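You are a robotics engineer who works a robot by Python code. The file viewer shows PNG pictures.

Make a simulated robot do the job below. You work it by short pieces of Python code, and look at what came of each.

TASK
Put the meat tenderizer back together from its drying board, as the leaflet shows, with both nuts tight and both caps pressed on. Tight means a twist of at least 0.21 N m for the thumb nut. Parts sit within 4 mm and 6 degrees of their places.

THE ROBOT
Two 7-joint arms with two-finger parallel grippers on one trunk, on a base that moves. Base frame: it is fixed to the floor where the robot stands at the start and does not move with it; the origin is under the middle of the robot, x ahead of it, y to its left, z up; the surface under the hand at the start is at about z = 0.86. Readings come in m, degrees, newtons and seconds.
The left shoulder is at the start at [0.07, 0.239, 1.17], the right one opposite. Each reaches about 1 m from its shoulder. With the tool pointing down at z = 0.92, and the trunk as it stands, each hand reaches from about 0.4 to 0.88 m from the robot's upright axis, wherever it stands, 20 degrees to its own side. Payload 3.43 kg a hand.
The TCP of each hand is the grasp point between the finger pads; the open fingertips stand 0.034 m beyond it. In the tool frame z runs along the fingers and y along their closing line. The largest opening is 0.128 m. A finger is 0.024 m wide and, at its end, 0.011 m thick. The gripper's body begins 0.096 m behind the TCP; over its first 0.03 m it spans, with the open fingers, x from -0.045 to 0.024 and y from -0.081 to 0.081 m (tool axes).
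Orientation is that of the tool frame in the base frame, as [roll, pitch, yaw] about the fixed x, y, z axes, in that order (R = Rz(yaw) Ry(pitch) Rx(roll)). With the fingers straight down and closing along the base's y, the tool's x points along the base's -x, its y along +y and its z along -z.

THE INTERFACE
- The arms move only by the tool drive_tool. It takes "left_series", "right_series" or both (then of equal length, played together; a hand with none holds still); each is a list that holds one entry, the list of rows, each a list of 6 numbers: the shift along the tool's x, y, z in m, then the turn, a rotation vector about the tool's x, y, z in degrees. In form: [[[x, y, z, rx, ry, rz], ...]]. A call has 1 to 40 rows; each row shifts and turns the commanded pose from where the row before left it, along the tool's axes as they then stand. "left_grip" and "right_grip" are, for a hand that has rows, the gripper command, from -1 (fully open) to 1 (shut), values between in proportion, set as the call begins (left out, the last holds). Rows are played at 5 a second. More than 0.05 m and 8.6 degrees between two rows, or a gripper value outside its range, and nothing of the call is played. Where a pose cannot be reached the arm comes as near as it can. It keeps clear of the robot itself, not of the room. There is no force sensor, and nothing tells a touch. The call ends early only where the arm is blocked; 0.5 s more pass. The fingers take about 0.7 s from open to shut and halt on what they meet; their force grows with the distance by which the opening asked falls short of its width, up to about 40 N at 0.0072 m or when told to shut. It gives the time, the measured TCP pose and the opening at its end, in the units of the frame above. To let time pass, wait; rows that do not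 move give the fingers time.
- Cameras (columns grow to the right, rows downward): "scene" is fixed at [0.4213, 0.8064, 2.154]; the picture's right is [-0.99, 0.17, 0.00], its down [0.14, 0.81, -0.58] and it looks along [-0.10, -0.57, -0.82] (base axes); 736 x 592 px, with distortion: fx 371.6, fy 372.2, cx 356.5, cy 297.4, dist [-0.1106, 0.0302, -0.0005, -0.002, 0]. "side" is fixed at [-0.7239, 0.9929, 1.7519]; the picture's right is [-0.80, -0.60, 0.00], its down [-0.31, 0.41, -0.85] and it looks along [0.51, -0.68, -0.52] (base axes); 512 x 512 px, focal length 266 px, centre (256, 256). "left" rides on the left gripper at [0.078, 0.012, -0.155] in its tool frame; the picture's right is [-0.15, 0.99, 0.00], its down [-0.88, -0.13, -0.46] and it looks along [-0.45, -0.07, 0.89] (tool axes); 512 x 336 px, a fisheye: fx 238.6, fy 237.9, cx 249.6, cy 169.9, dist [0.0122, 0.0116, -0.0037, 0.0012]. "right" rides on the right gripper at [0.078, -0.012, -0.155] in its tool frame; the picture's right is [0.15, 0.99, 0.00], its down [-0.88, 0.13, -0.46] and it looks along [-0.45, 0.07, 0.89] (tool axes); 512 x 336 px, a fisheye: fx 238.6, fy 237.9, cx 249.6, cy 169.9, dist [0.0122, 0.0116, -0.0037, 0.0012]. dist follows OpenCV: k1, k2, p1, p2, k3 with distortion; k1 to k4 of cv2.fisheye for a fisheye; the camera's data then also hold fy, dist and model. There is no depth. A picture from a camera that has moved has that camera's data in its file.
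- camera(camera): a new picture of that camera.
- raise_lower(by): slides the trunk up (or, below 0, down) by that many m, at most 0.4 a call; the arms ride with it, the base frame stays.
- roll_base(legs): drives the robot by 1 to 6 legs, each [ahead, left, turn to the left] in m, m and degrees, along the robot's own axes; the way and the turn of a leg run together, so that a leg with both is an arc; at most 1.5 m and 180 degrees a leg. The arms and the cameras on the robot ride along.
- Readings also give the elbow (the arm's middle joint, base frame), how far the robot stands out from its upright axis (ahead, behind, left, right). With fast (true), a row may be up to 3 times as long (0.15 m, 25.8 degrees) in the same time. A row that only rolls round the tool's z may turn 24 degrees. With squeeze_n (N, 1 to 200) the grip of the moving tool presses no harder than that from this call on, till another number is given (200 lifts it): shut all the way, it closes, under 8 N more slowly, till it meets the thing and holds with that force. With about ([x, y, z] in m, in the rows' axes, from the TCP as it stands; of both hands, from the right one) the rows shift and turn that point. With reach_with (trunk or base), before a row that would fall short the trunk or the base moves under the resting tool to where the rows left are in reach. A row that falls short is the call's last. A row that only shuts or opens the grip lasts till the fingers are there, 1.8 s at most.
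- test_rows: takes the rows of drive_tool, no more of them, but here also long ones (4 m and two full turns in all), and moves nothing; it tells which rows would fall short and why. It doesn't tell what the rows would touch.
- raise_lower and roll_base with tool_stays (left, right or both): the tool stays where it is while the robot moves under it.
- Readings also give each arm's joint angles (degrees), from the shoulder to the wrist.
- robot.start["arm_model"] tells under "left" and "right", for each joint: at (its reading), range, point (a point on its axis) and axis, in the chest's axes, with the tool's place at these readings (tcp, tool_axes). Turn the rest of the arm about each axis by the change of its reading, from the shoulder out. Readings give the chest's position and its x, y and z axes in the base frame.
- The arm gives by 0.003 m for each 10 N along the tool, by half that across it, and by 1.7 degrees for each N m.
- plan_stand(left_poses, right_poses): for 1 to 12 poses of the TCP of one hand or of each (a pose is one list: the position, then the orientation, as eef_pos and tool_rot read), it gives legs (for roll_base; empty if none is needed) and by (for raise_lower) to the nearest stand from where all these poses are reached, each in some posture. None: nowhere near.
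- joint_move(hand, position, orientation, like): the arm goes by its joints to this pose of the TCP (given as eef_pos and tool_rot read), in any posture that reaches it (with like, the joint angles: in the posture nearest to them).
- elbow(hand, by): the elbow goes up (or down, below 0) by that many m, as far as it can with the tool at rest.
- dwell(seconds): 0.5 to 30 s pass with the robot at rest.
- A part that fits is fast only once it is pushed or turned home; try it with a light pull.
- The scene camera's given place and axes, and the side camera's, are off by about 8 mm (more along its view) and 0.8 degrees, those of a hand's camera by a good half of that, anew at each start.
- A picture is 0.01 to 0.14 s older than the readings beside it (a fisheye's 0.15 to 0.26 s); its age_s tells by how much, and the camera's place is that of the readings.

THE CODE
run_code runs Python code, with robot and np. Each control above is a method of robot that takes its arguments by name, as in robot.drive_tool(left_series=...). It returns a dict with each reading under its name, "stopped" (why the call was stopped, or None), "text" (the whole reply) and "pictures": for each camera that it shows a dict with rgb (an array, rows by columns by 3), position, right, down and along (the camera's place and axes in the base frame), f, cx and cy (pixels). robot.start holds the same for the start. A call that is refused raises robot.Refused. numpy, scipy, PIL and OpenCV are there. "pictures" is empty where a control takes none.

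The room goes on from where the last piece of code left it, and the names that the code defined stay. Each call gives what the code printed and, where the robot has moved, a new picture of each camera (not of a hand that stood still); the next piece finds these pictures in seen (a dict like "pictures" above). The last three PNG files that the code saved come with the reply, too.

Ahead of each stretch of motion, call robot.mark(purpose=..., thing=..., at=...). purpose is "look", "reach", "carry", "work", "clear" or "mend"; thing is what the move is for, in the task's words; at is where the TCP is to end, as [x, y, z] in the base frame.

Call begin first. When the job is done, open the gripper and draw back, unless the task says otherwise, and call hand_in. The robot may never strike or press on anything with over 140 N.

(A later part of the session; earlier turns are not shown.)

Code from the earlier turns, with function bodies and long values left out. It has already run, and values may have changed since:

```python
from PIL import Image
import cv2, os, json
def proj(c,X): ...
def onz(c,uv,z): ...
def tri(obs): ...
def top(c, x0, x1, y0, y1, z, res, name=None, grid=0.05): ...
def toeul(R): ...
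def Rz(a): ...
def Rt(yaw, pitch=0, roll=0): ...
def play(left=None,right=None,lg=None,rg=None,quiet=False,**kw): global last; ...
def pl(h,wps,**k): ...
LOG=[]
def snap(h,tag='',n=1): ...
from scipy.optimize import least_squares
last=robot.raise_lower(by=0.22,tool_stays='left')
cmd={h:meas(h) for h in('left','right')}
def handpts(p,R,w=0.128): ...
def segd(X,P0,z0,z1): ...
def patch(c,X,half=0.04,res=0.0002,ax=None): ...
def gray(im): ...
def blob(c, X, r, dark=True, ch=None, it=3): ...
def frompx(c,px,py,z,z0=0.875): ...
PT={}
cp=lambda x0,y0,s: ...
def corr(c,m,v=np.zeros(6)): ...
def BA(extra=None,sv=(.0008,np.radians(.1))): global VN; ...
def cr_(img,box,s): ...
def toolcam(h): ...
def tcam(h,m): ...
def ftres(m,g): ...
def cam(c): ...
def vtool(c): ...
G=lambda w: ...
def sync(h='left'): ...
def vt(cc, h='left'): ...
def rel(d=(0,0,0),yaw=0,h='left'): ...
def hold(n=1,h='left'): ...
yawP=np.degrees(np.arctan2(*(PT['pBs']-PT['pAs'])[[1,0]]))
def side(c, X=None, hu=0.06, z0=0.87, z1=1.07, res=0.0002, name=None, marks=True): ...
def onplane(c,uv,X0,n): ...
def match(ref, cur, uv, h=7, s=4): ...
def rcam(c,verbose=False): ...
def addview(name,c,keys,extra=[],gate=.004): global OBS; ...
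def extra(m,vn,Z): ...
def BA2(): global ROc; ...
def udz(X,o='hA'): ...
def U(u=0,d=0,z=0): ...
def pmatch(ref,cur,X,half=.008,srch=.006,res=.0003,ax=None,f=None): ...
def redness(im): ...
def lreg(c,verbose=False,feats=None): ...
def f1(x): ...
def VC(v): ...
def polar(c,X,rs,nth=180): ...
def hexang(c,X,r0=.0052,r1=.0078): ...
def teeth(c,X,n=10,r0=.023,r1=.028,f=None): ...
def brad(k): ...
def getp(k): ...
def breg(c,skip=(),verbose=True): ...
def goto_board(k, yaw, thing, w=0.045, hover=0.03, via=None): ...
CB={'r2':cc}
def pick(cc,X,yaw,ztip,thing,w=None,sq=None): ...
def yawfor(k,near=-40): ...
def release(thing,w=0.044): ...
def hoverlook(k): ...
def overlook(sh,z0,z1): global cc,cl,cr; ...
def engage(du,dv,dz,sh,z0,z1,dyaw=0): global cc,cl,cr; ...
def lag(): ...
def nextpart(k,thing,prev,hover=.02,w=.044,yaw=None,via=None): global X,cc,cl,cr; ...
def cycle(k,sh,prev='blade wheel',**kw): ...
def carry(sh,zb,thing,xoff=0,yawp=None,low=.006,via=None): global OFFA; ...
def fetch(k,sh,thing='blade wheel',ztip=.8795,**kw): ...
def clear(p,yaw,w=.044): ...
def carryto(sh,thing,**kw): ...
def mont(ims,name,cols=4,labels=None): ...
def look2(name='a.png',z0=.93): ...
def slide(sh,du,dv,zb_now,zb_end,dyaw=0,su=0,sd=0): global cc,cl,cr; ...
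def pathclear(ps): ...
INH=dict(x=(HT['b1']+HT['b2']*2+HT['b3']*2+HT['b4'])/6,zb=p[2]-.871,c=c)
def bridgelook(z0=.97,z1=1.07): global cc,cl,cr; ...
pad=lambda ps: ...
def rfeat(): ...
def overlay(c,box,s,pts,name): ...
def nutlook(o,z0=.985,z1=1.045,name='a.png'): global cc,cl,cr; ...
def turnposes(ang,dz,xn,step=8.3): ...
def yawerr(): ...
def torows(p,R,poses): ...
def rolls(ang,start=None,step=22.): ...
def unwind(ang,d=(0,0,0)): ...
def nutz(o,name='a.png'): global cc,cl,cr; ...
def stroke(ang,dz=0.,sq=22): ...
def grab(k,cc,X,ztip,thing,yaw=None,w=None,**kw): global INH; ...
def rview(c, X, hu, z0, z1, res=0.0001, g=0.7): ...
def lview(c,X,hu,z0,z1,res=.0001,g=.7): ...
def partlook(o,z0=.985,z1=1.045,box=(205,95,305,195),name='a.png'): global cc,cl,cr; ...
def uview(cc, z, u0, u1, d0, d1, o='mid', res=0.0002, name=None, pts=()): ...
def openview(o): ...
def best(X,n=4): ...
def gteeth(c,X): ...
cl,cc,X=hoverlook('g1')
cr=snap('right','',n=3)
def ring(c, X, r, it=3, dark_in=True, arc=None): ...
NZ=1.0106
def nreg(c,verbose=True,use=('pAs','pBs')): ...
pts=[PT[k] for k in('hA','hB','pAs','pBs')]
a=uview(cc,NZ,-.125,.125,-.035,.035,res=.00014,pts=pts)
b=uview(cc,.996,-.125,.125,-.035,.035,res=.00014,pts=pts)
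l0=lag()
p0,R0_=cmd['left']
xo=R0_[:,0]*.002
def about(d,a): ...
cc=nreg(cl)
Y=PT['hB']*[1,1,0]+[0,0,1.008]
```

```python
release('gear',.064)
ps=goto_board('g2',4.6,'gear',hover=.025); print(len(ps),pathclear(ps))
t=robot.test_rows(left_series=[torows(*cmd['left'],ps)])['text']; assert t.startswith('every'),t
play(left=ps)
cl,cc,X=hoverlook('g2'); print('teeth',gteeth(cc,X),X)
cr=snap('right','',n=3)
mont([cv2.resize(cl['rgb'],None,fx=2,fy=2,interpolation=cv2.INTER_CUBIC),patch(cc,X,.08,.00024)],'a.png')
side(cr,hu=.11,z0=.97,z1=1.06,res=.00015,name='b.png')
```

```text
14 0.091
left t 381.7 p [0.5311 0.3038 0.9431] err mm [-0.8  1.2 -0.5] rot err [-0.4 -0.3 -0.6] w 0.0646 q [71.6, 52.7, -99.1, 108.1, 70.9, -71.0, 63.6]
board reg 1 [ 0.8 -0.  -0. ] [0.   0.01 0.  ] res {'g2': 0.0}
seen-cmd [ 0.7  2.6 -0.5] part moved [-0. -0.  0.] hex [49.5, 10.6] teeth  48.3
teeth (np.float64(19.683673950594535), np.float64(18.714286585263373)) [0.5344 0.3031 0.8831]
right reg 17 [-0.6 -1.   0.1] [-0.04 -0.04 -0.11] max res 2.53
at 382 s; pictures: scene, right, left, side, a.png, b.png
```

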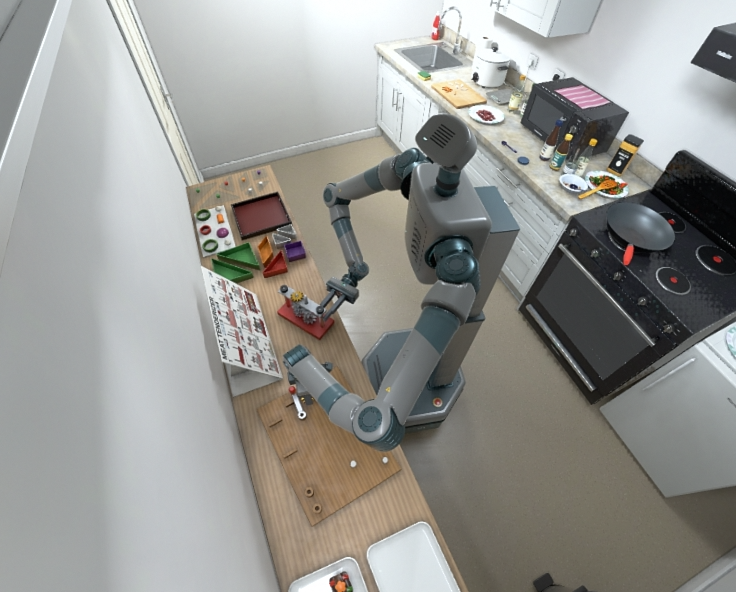

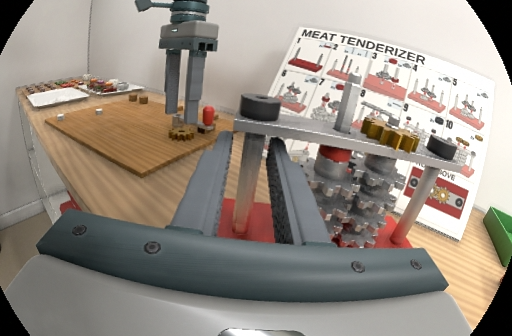

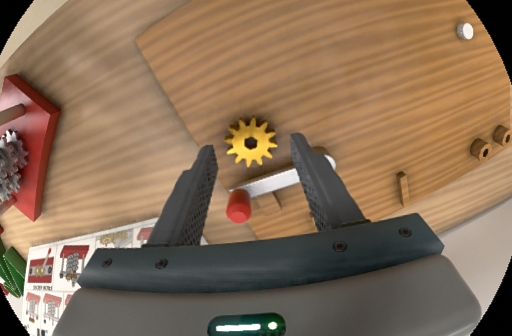

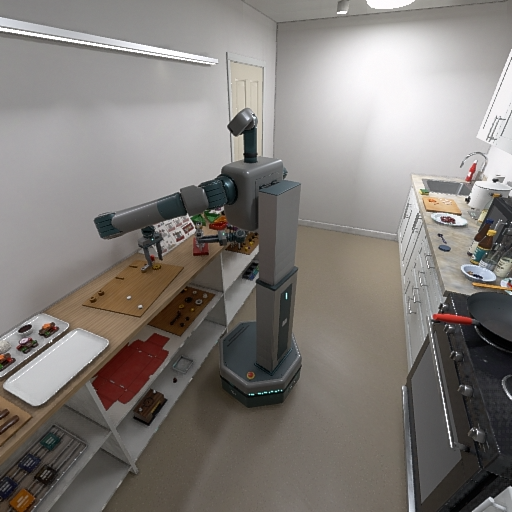

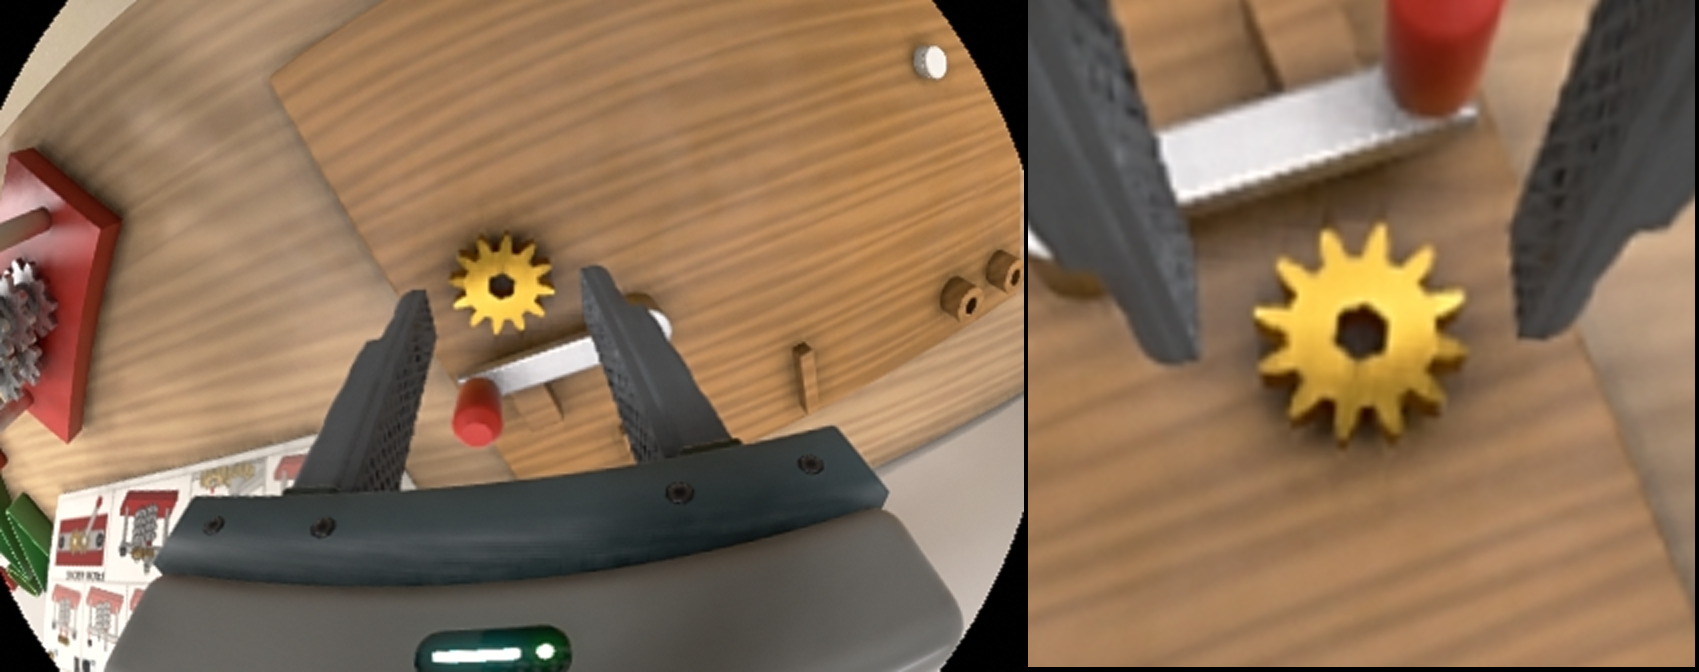

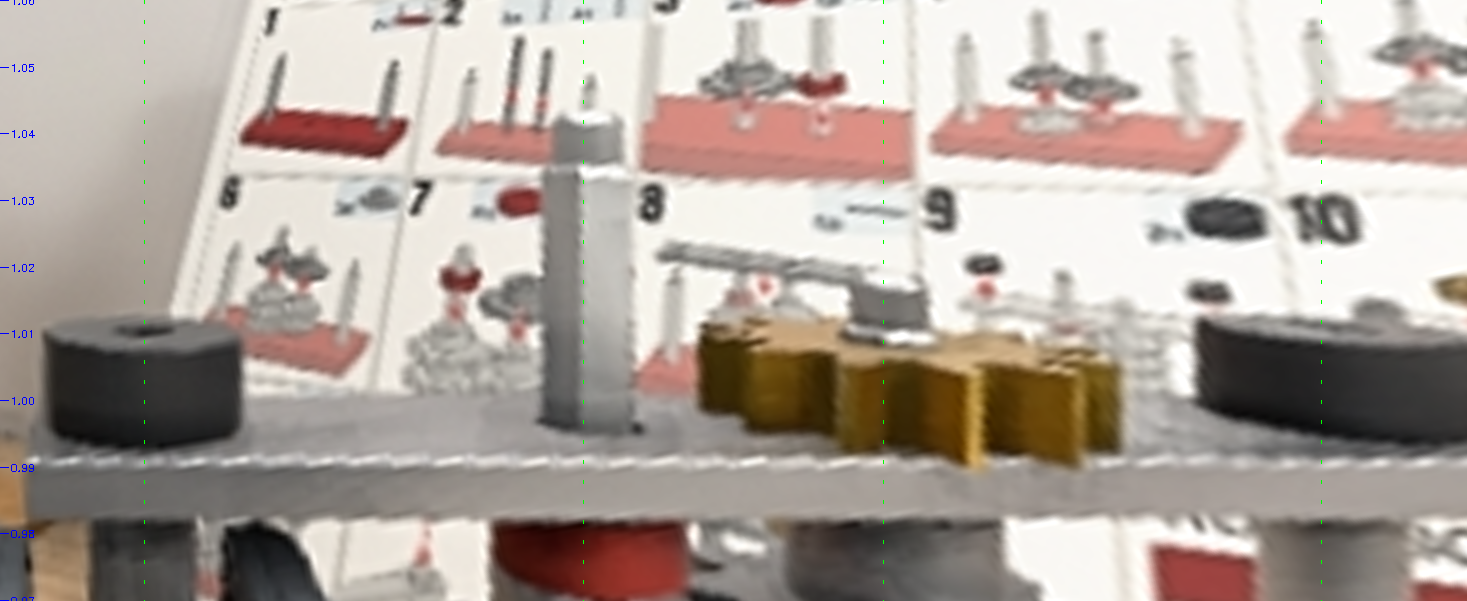

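```python
CB['g2']=cc
c=grab('g2',cc,X,.8738,'gear',yaw=4.7)
cc=INH['cc']; p,R=vt(cc); Y=p+R@INH['x']; tt=gteeth(cc,Y)[0]; yw=toeul(R)[2]%360-180; print('teeth',tt,'yaw',yw,'rel',(tt-yw)%30)
assert abs((tt-yw)%30-15)<2.5 and last['left_gripper_width']>.045
ps=carry('A',INH['zb'],'gear',xoff=INH['x'][0],yawp=yawP+15,low=.005); print(pathclear(ps))
t=robot.test_rows(left_series=[torows(*cmd['left'],ps)])['text']; assert t.startswith('every'),t
play(left=ps)
partlook('hA',1.01,1.07,box=(195,95,315,215))
cc=nreg(cl); p,R=vt(cc); print('nreg part',udz(p+R@INH['x'],'hA'))
pts=[PT[k] for k in('hA','hB','pAs','pBs')]
uview(cc,1.008,-.125,.125,-.04,.04,res=.00014,pts=pts,name='b.png')
```

```text
move [  1.8  -2.1 -35.3] turn 0.5
left t 384.0 p [0.5343 0.3016 0.907 ] err mm [ 0.7  1.1 -1.3] rot err [-0.2 -0.2 -0.5] w 0.0498 q [68.4, 50.6, -99.5, 104.3, 68.8, -68.4, 63.4]
board reg failed
in hand [ 1.   0.3 24.4] hex off -13.6 tcp z 0.9075
teeth 19.633042461470694 yaw 4.669040682007392 rel 14.964001779463302
0.082
left t 388.2 p [ 0.5019 -0.0179  1.0846] err mm [-2.5  1.5  0.4] rot err [-0.2 -0.1 -0.5] w 0.0498 q [83.4, 15.3, -94.4, 108.9, 81.6, -86.1, 66.0]
part [  -3.4    3.  1058.3] yaw -27.9 lag 0.4
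right reg 15 [ 0.3 -0.3 -0.7] [ 0.02 -0.07 -0.05] max res 2.62
rview right dir (u,d) [ 0.92 -0.38]
nut reg [-2.4  2.6 -0.1] [-0.08 -0.07  0.13] [[-0.0, 0.01], [-0.02, 0.02]]
nreg part [  -0.6    0.7 1059.7]
at 388 s; pictures: scene, right, left, side, a.png, b.png
```

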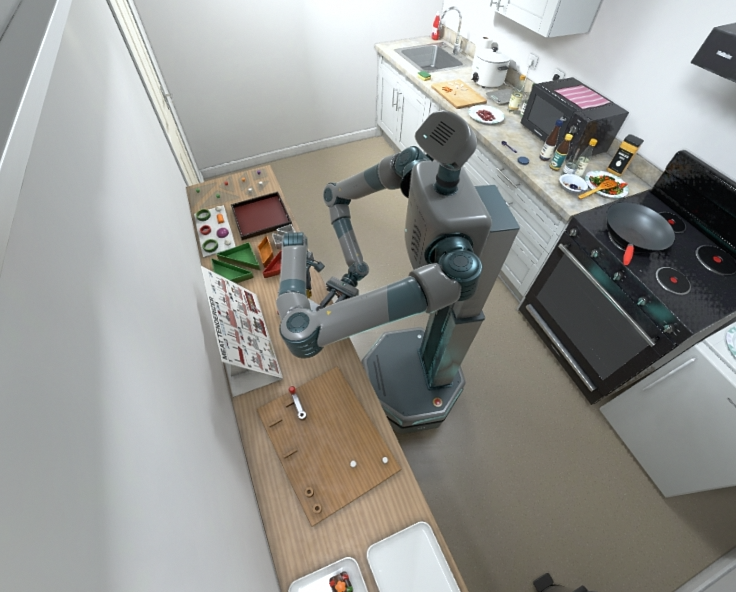

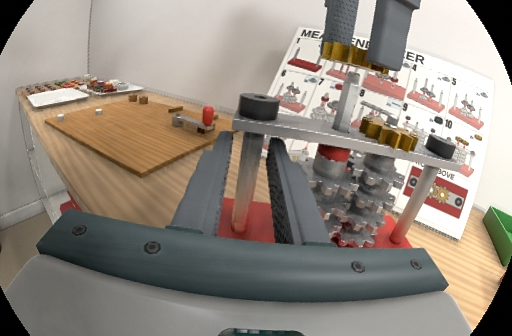

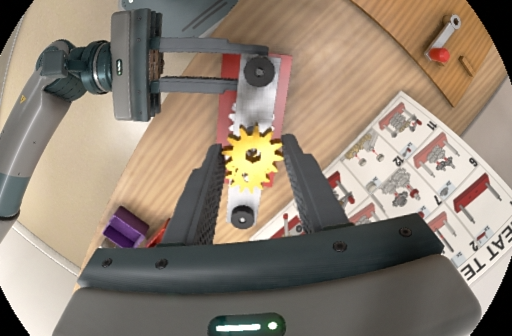

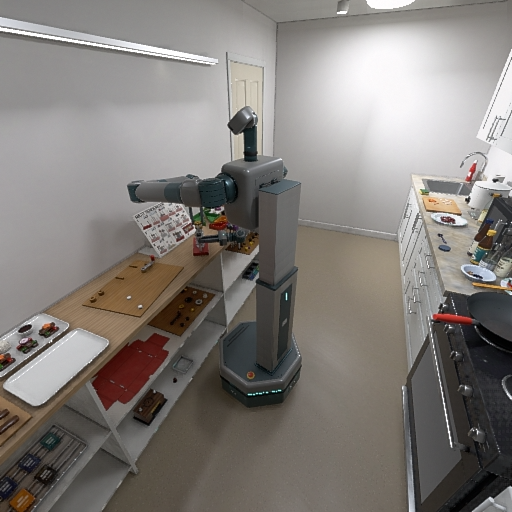

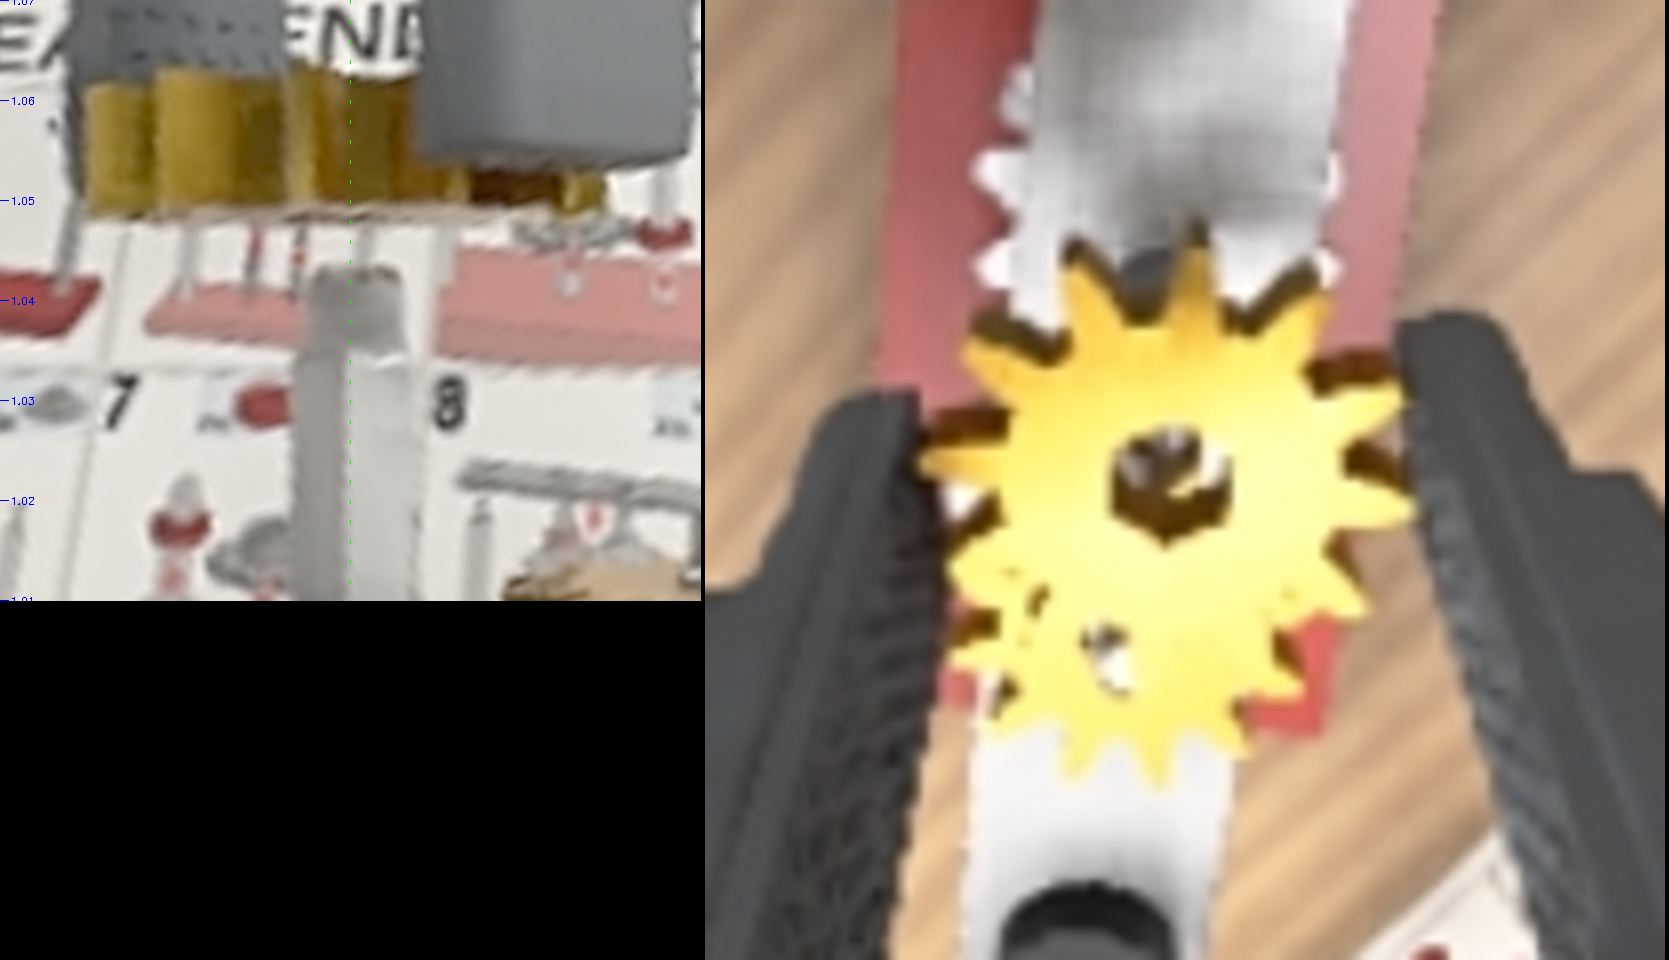

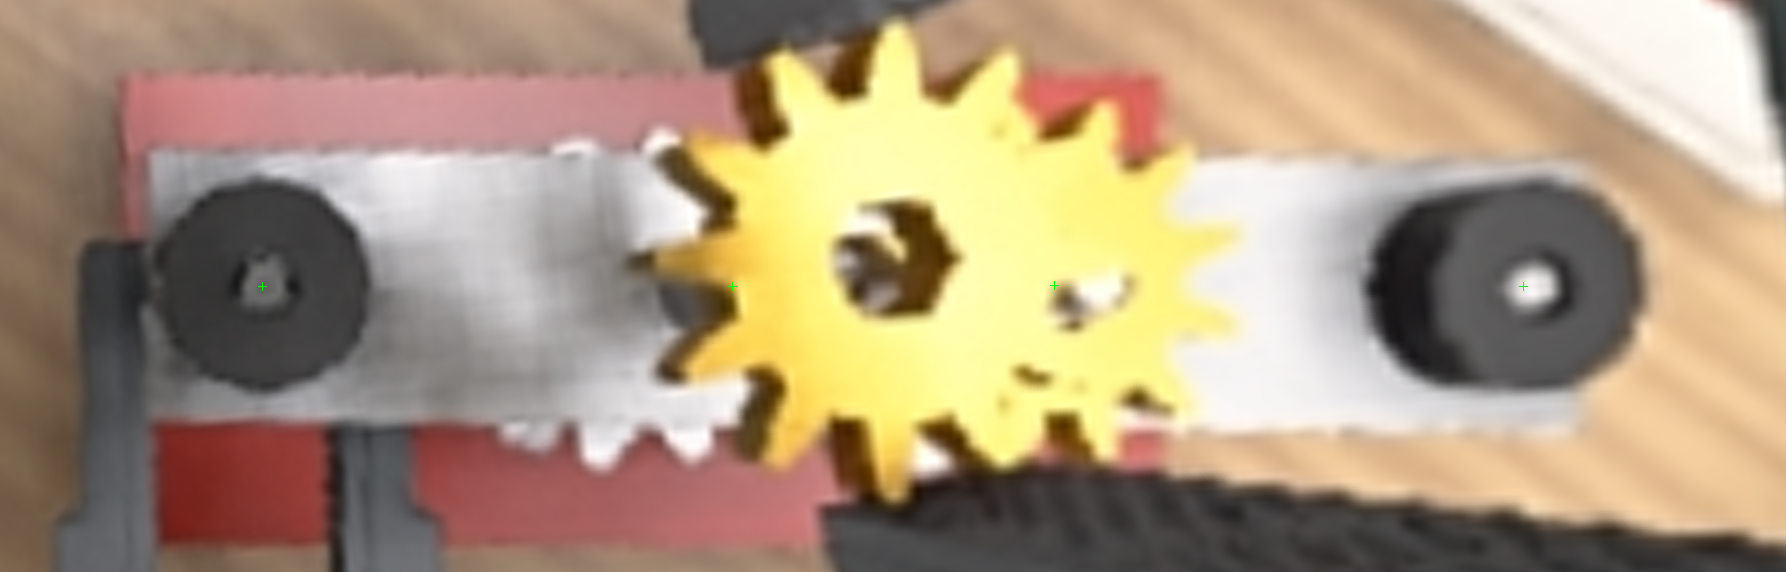

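```python
l0=lag()
play(left=pl('left',[rel(U(1.0,-.8,-3)),rel(U(1.0,-.8,-23))],v=0.006,rnd=.002))
print('lag',round(l0,1),round(lag(),1))
cl=snap('left','',n=2); cc=nreg(cl); p,R=vt(cc); print('nreg part',udz(p+R@INH['x'],'hA'))
zt=(p+R@INH['x'])[2]
if lag()<4 and zt<1.043:
    play(left=pl('left',[rel(U(0,0,-(zt-1.0085)*1e3-1.5))],v=0.008,ease=2))
    print('lag',round(lag(),1))
partlook('hA',.985,1.05,box=(195,95,315,215))
cc=nreg(cl); p,R=vt(cc); print('nreg part',udz(p+R@INH['x'],'hA'))
uview(cc,1.008,-.125,.125,-.04,.04,res=.00014,pts=pts,name='b.png')
```

```text
left t 389.7 p [ 0.5037 -0.0182  1.0617] err mm [-0.9  2.5  0.5] rot err [-0.2 -0.1 -0.5] w 0.0498 q [81.5, 15.0, -95.5, 107.7, 79.5, -85.0, 65.5]
lag 0.4 0.5
nut reg [-2.5  0.7 -1.2] [-0.03 -0.06  0.03] [[-0.01, -0.01], [-0.02, 0.03]]
nreg part [  -0.2    0.7 1039.6]
left t 391.3 p [ 0.5036 -0.0186  1.0342] err mm [-1.   2.1  5.6] rot err [-0.1 -0.2 -0.3] w 0.0498 q [79.0, 14.6, -97.1, 106.3, 76.6, -83.6, 65.0]
lag 5.6
part [  -2.4    2.4 1007.7] yaw -28.0 lag 5.6
right reg 13 [ 0.2 -0.6 -0.2] [-0.04 -0.02 -0.05] max res 0.55
rview right dir (u,d) [ 0.92 -0.39]
nut reg [-2.1  0.9  4.1] [ 0.02 -0.04  0.31] [[-0.01, 0.05], [-0.01, -0.06]]
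nreg part [   0.4    0.5 1004.4]
at 391 s; pictures: scene, right, left, side, a.png, b.png
```

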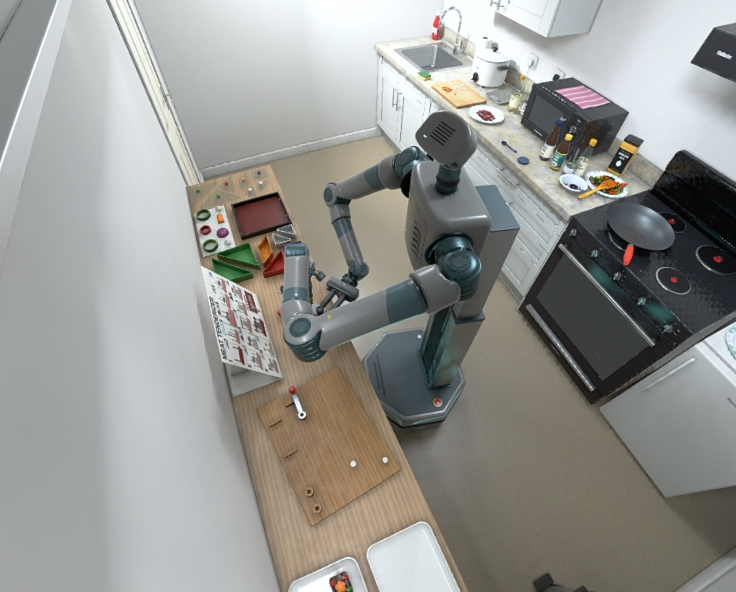

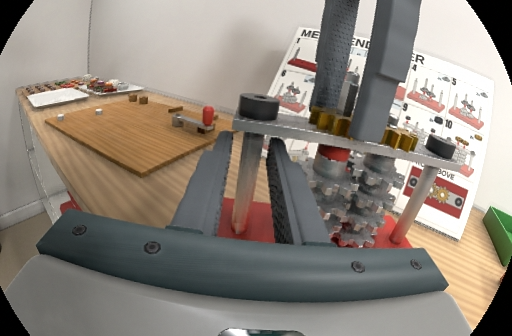

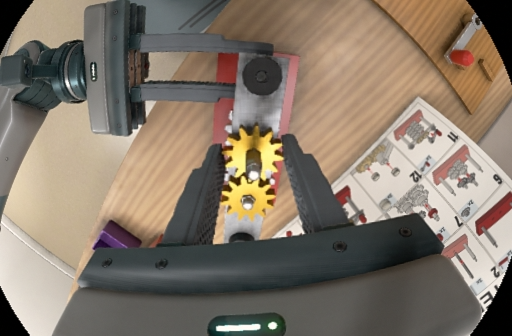

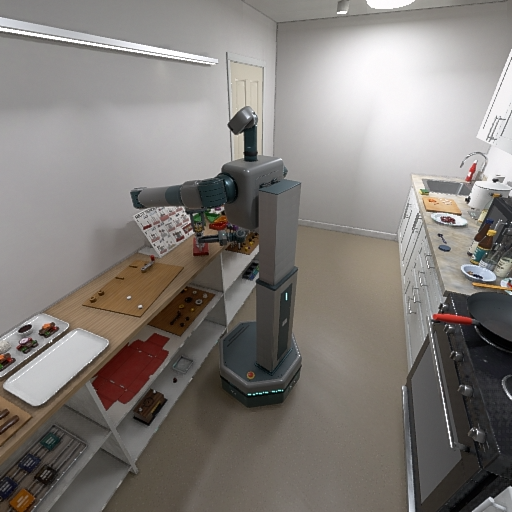

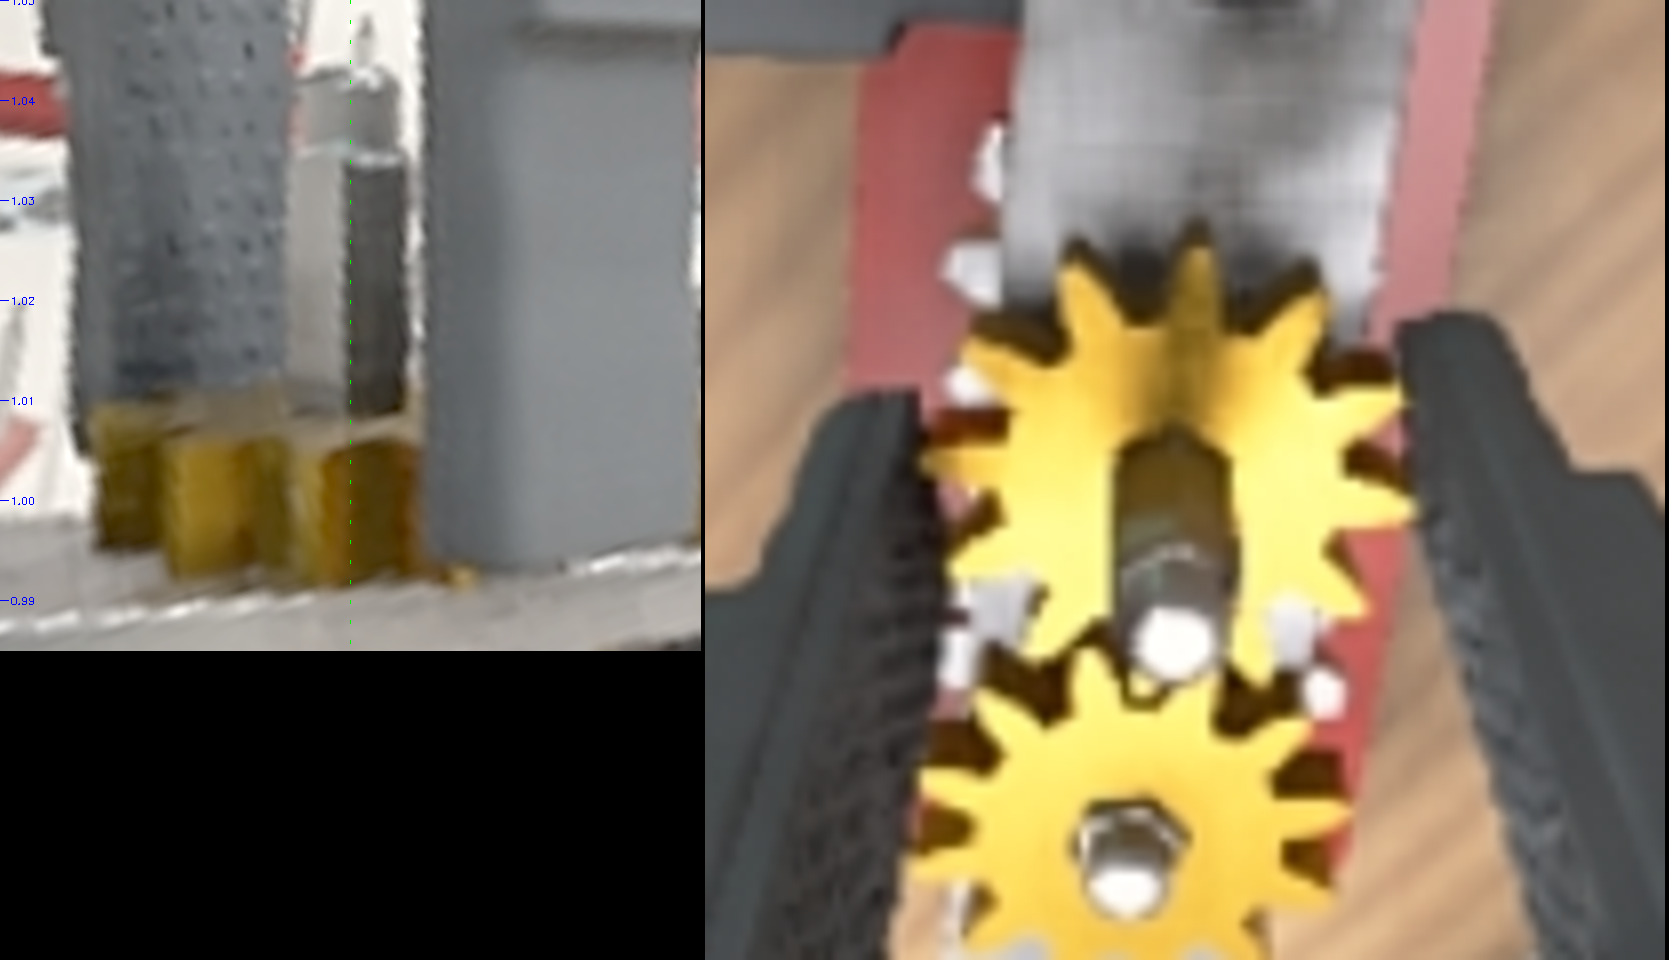

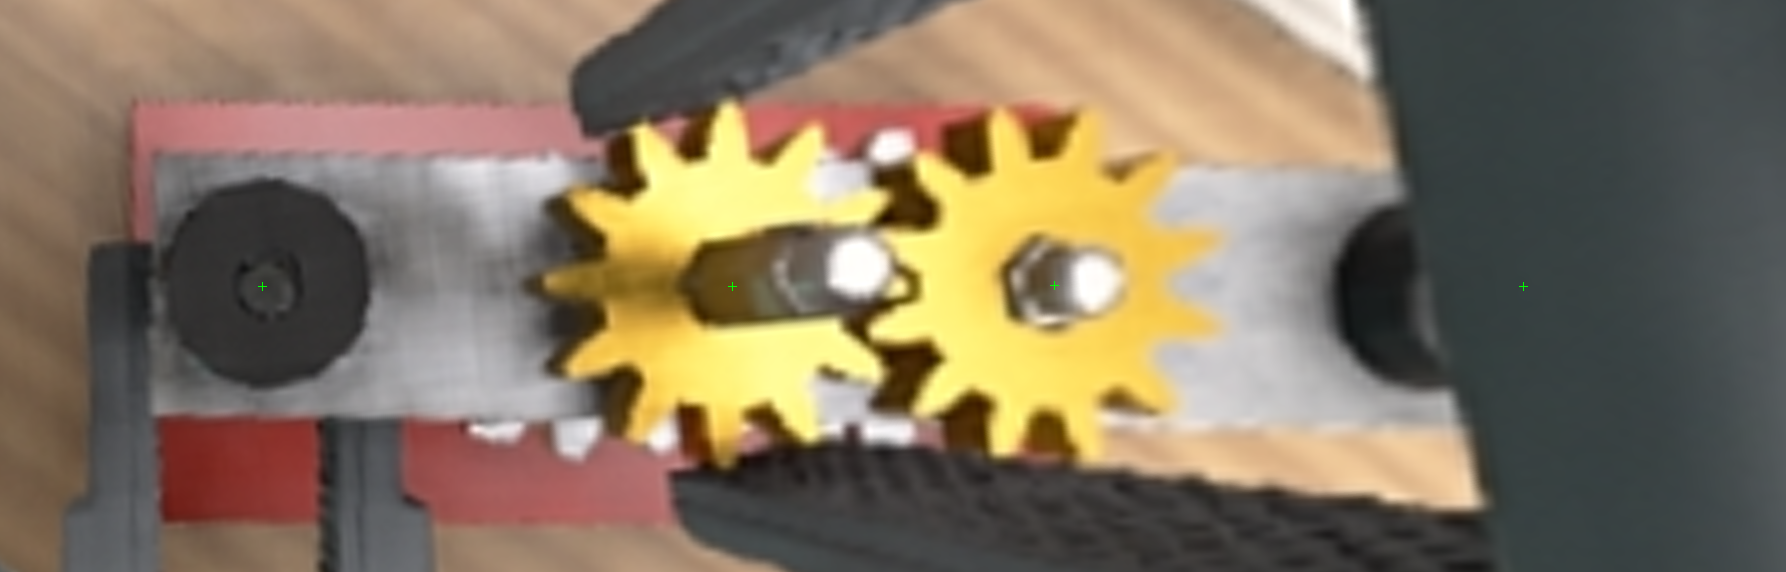

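```python
Hk=np.array([.561,.374,.897])
vs={'w8':CB['w8'],'r2':CB['r2'],'r1':CB['r1']}
ob=[]
for k,c in vs.items():
    uv,Y=blob(c,Hk,.006,it=4); print(k,np.round(uv,1),np.round(Y,4),hexang(c,Y)); ob.append((c,uv))
c=cam(LOG[161]); uv,Y=blob(c,Hk,.006,it=4); print(np.round(uv,1),np.round(Y,4))
print(tri(ob[:2])); print(tri(ob[:2]+[(c,uv)]))
ims=[top(c,.53,.63,.26,.40,.896,.00022,grid=.02) for c in(CB['w8'],CB['r2'],CB['g2'])]
Image.fromarray(np.hstack(ims)).save('a.png')
cr=snap('right','',n=4)
Image.fromarray(cr_(cr['rgb'],(160,95,230,145),16)).save('b.png')
```

```text
w8 [145.8 108.9] [0.5606 0.3733 0.897 ] (np.float64(17.728163413135352), np.float64(10.900286751056367))
r2 [168.8 137.1] [0.5599 0.3737 0.897 ] (np.float64(16.53597129256298), np.float64(11.545556994653552))
r1 [153.6 204.6] [0.5599 0.3744 0.897 ] (np.float64(16.064925244520907), np.float64(9.412485449986095))
[ 37.4 132.4] [0.5651 0.3718 0.897 ]
(array([0.5598, 0.3729, 0.8954]), [array([-0.,  0.]), array([ 0., -0.])])
(array([0.5619, 0.3732, 0.8969]), [array([1.4, 0.2]), array([1.6, 1.4]), array([0.4, 1.9])])
at 391 s; pictures: a.png, b.png
```

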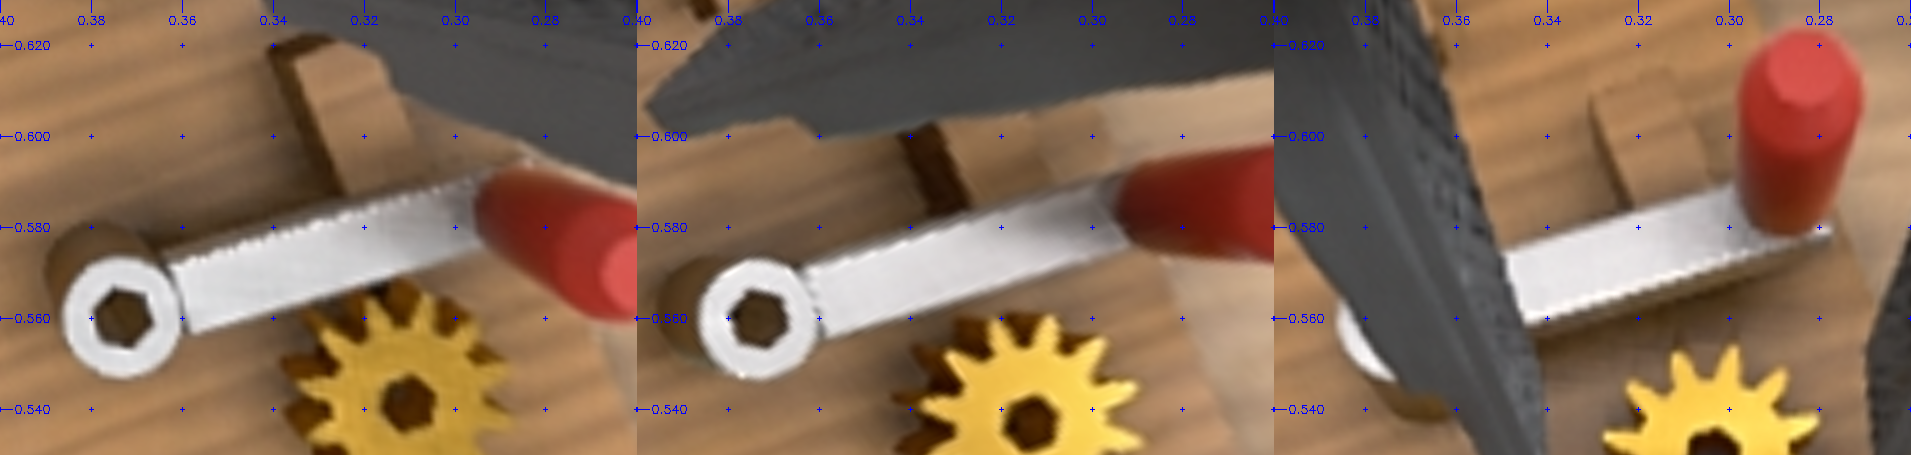

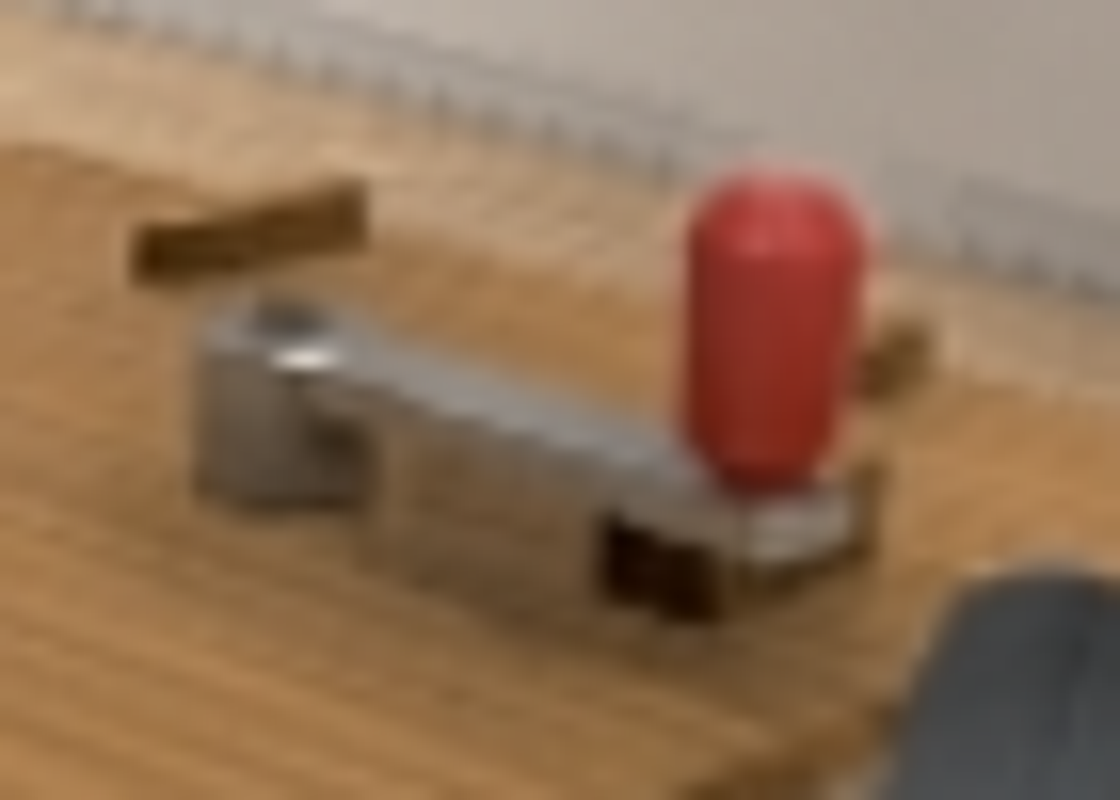

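```python
PT['ck']=np.array([.5605,.3732,.895]); print(getp('ck'))
robot.mark(purpose='clear',thing='gear',at=[*cmd['left'][0][:2],1.105])
play(left=[rel((0,0,0.003)),rel((0,0,0.006))],lg=G(.060),quiet=True)
ps=goto_board('ck',-73.6,'crank',hover=.02,via=[(np.array([.535,.27,1.03]),Rt(-60))]); print(len(ps),pathclear(ps))
kn=np.array([.584,.286,.932])
print('knob clearance',min(np.linalg.norm(p+R@np.array([x,y,.034])-kn) for p,R in ps for x in(-.012,.012) for y in(-.04,0,.04)))
t=robot.test_rows(left_series=[torows(*cmd['left'],ps)])['text']; print(t)
cl=snap('left','',n=2); cr=snap('right','',n=2)
side(cr,hu=.11,z0=.97,z1=1.06,res=.00015,name='b.png')
```

```text
[0.5605 0.3732 0.895 ]
15 0.106
knob clearance 0.05299277383293234
every row is in reach
right reg 13 [ 0.4 -0.5  0.2] [-0.07 -0.01 -0.05] max res 1.14
at 392 s; pictures: scene, right, left, side, b.png
```

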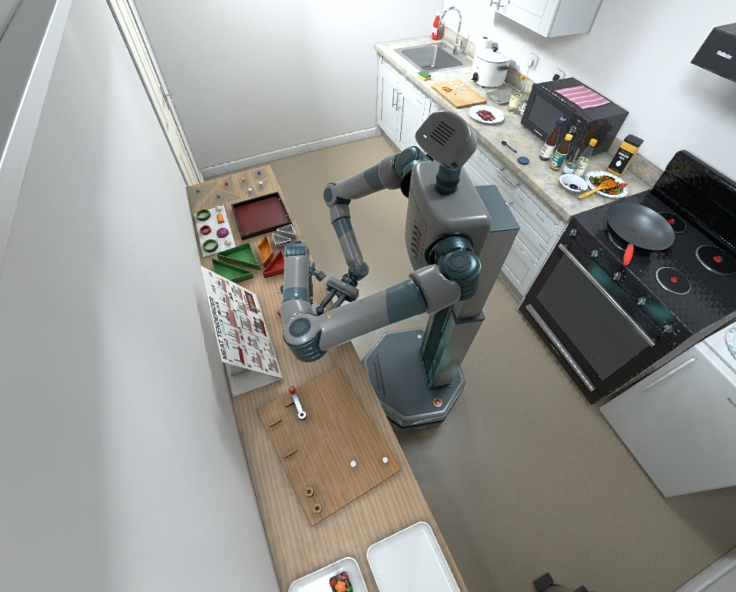

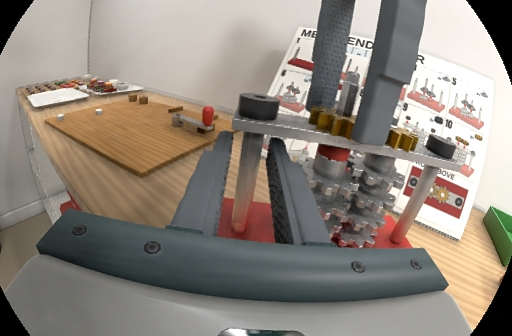

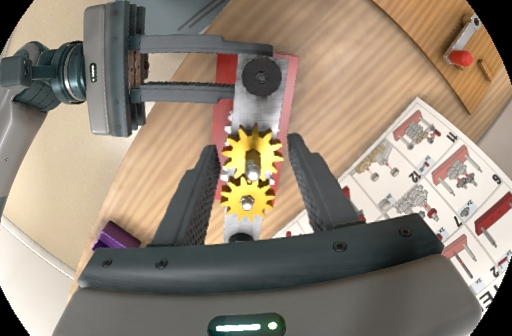

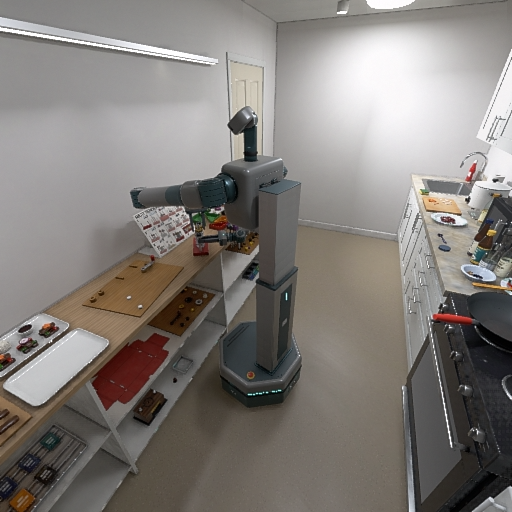

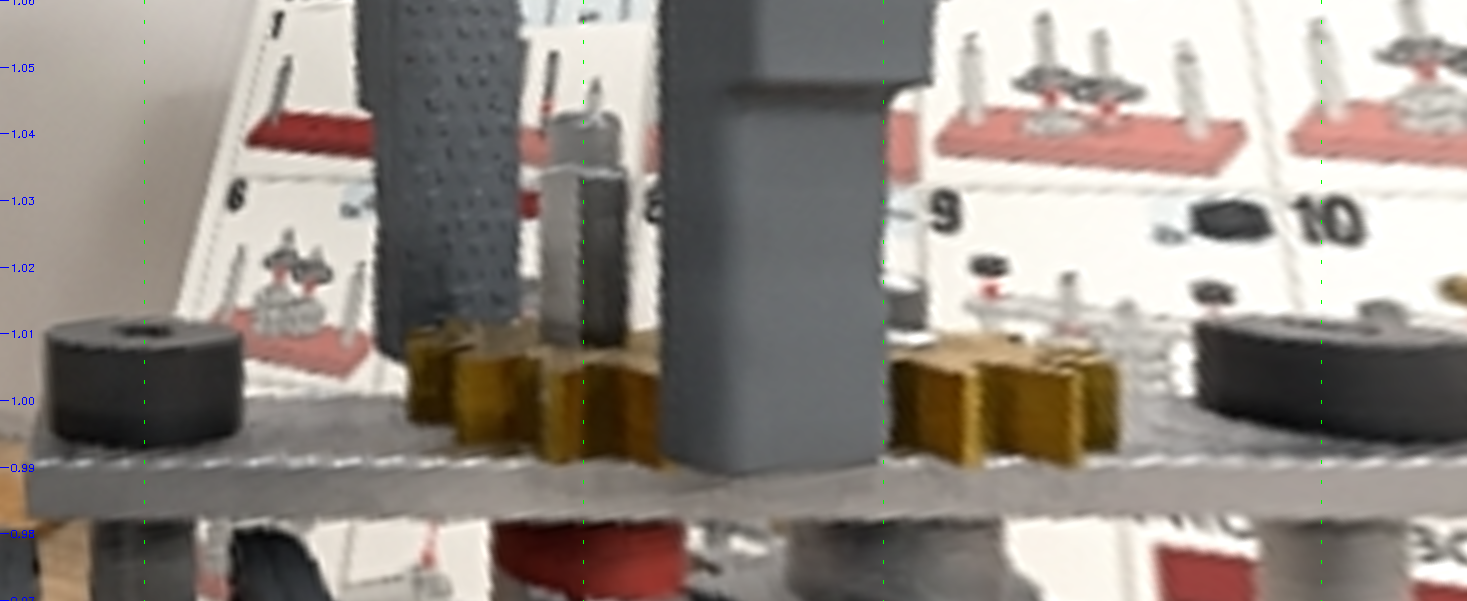

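```python
play(left=ps)
cl=snap('left','hover ck',n=3); cc=cam(cl); p,R=vt(cc)
uv,X=blob(cc,getp('ck'),.006,it=4); print('seen-cmd',np.round((p-cmd['left'][0])*1e3,1),'hub',np.round(X,4),hexang(cc,X))
print(tri([(CB['w8'],ob[0][1]),(CB['r2'],ob[1][1]),(cc,uv)]))
cr=snap('right','',n=3)
mont([cv2.resize(cl['rgb'],None,fx=2,fy=2,interpolation=cv2.INTER_CUBIC),patch(cc,X,.04,.00012)],'a.png')
side(cr,hu=.11,z0=.97,z1=1.06,res=.00015,name='b.png')
```

```text
left t 396.3 p [0.5608 0.374  0.9499] err mm [ 2.8  1.3 -0.6] rot err [ 0.  -0.  -0.3] w 0.0596 q [75.3, 56.7, -101.2, 100.8, 76.6, -68.5, -26.4]
seen-cmd [ 2.5 -0.3  0.1] hub [0.561  0.3704 0.895 ] (np.float64(16.707404536223528), np.float64(15.512344982792191))
(array([0.5604, 0.3728, 0.8972]), [array([-0.2,  0.6]), array([-0.,  1.]), array([-0.2, -1.5])])
right reg 17 [-0.7 -1.   0.1] [-0.04 -0.08 -0.11] max res 2.52
at 396 s; pictures: scene, right, left, side, a.png, b.png
```

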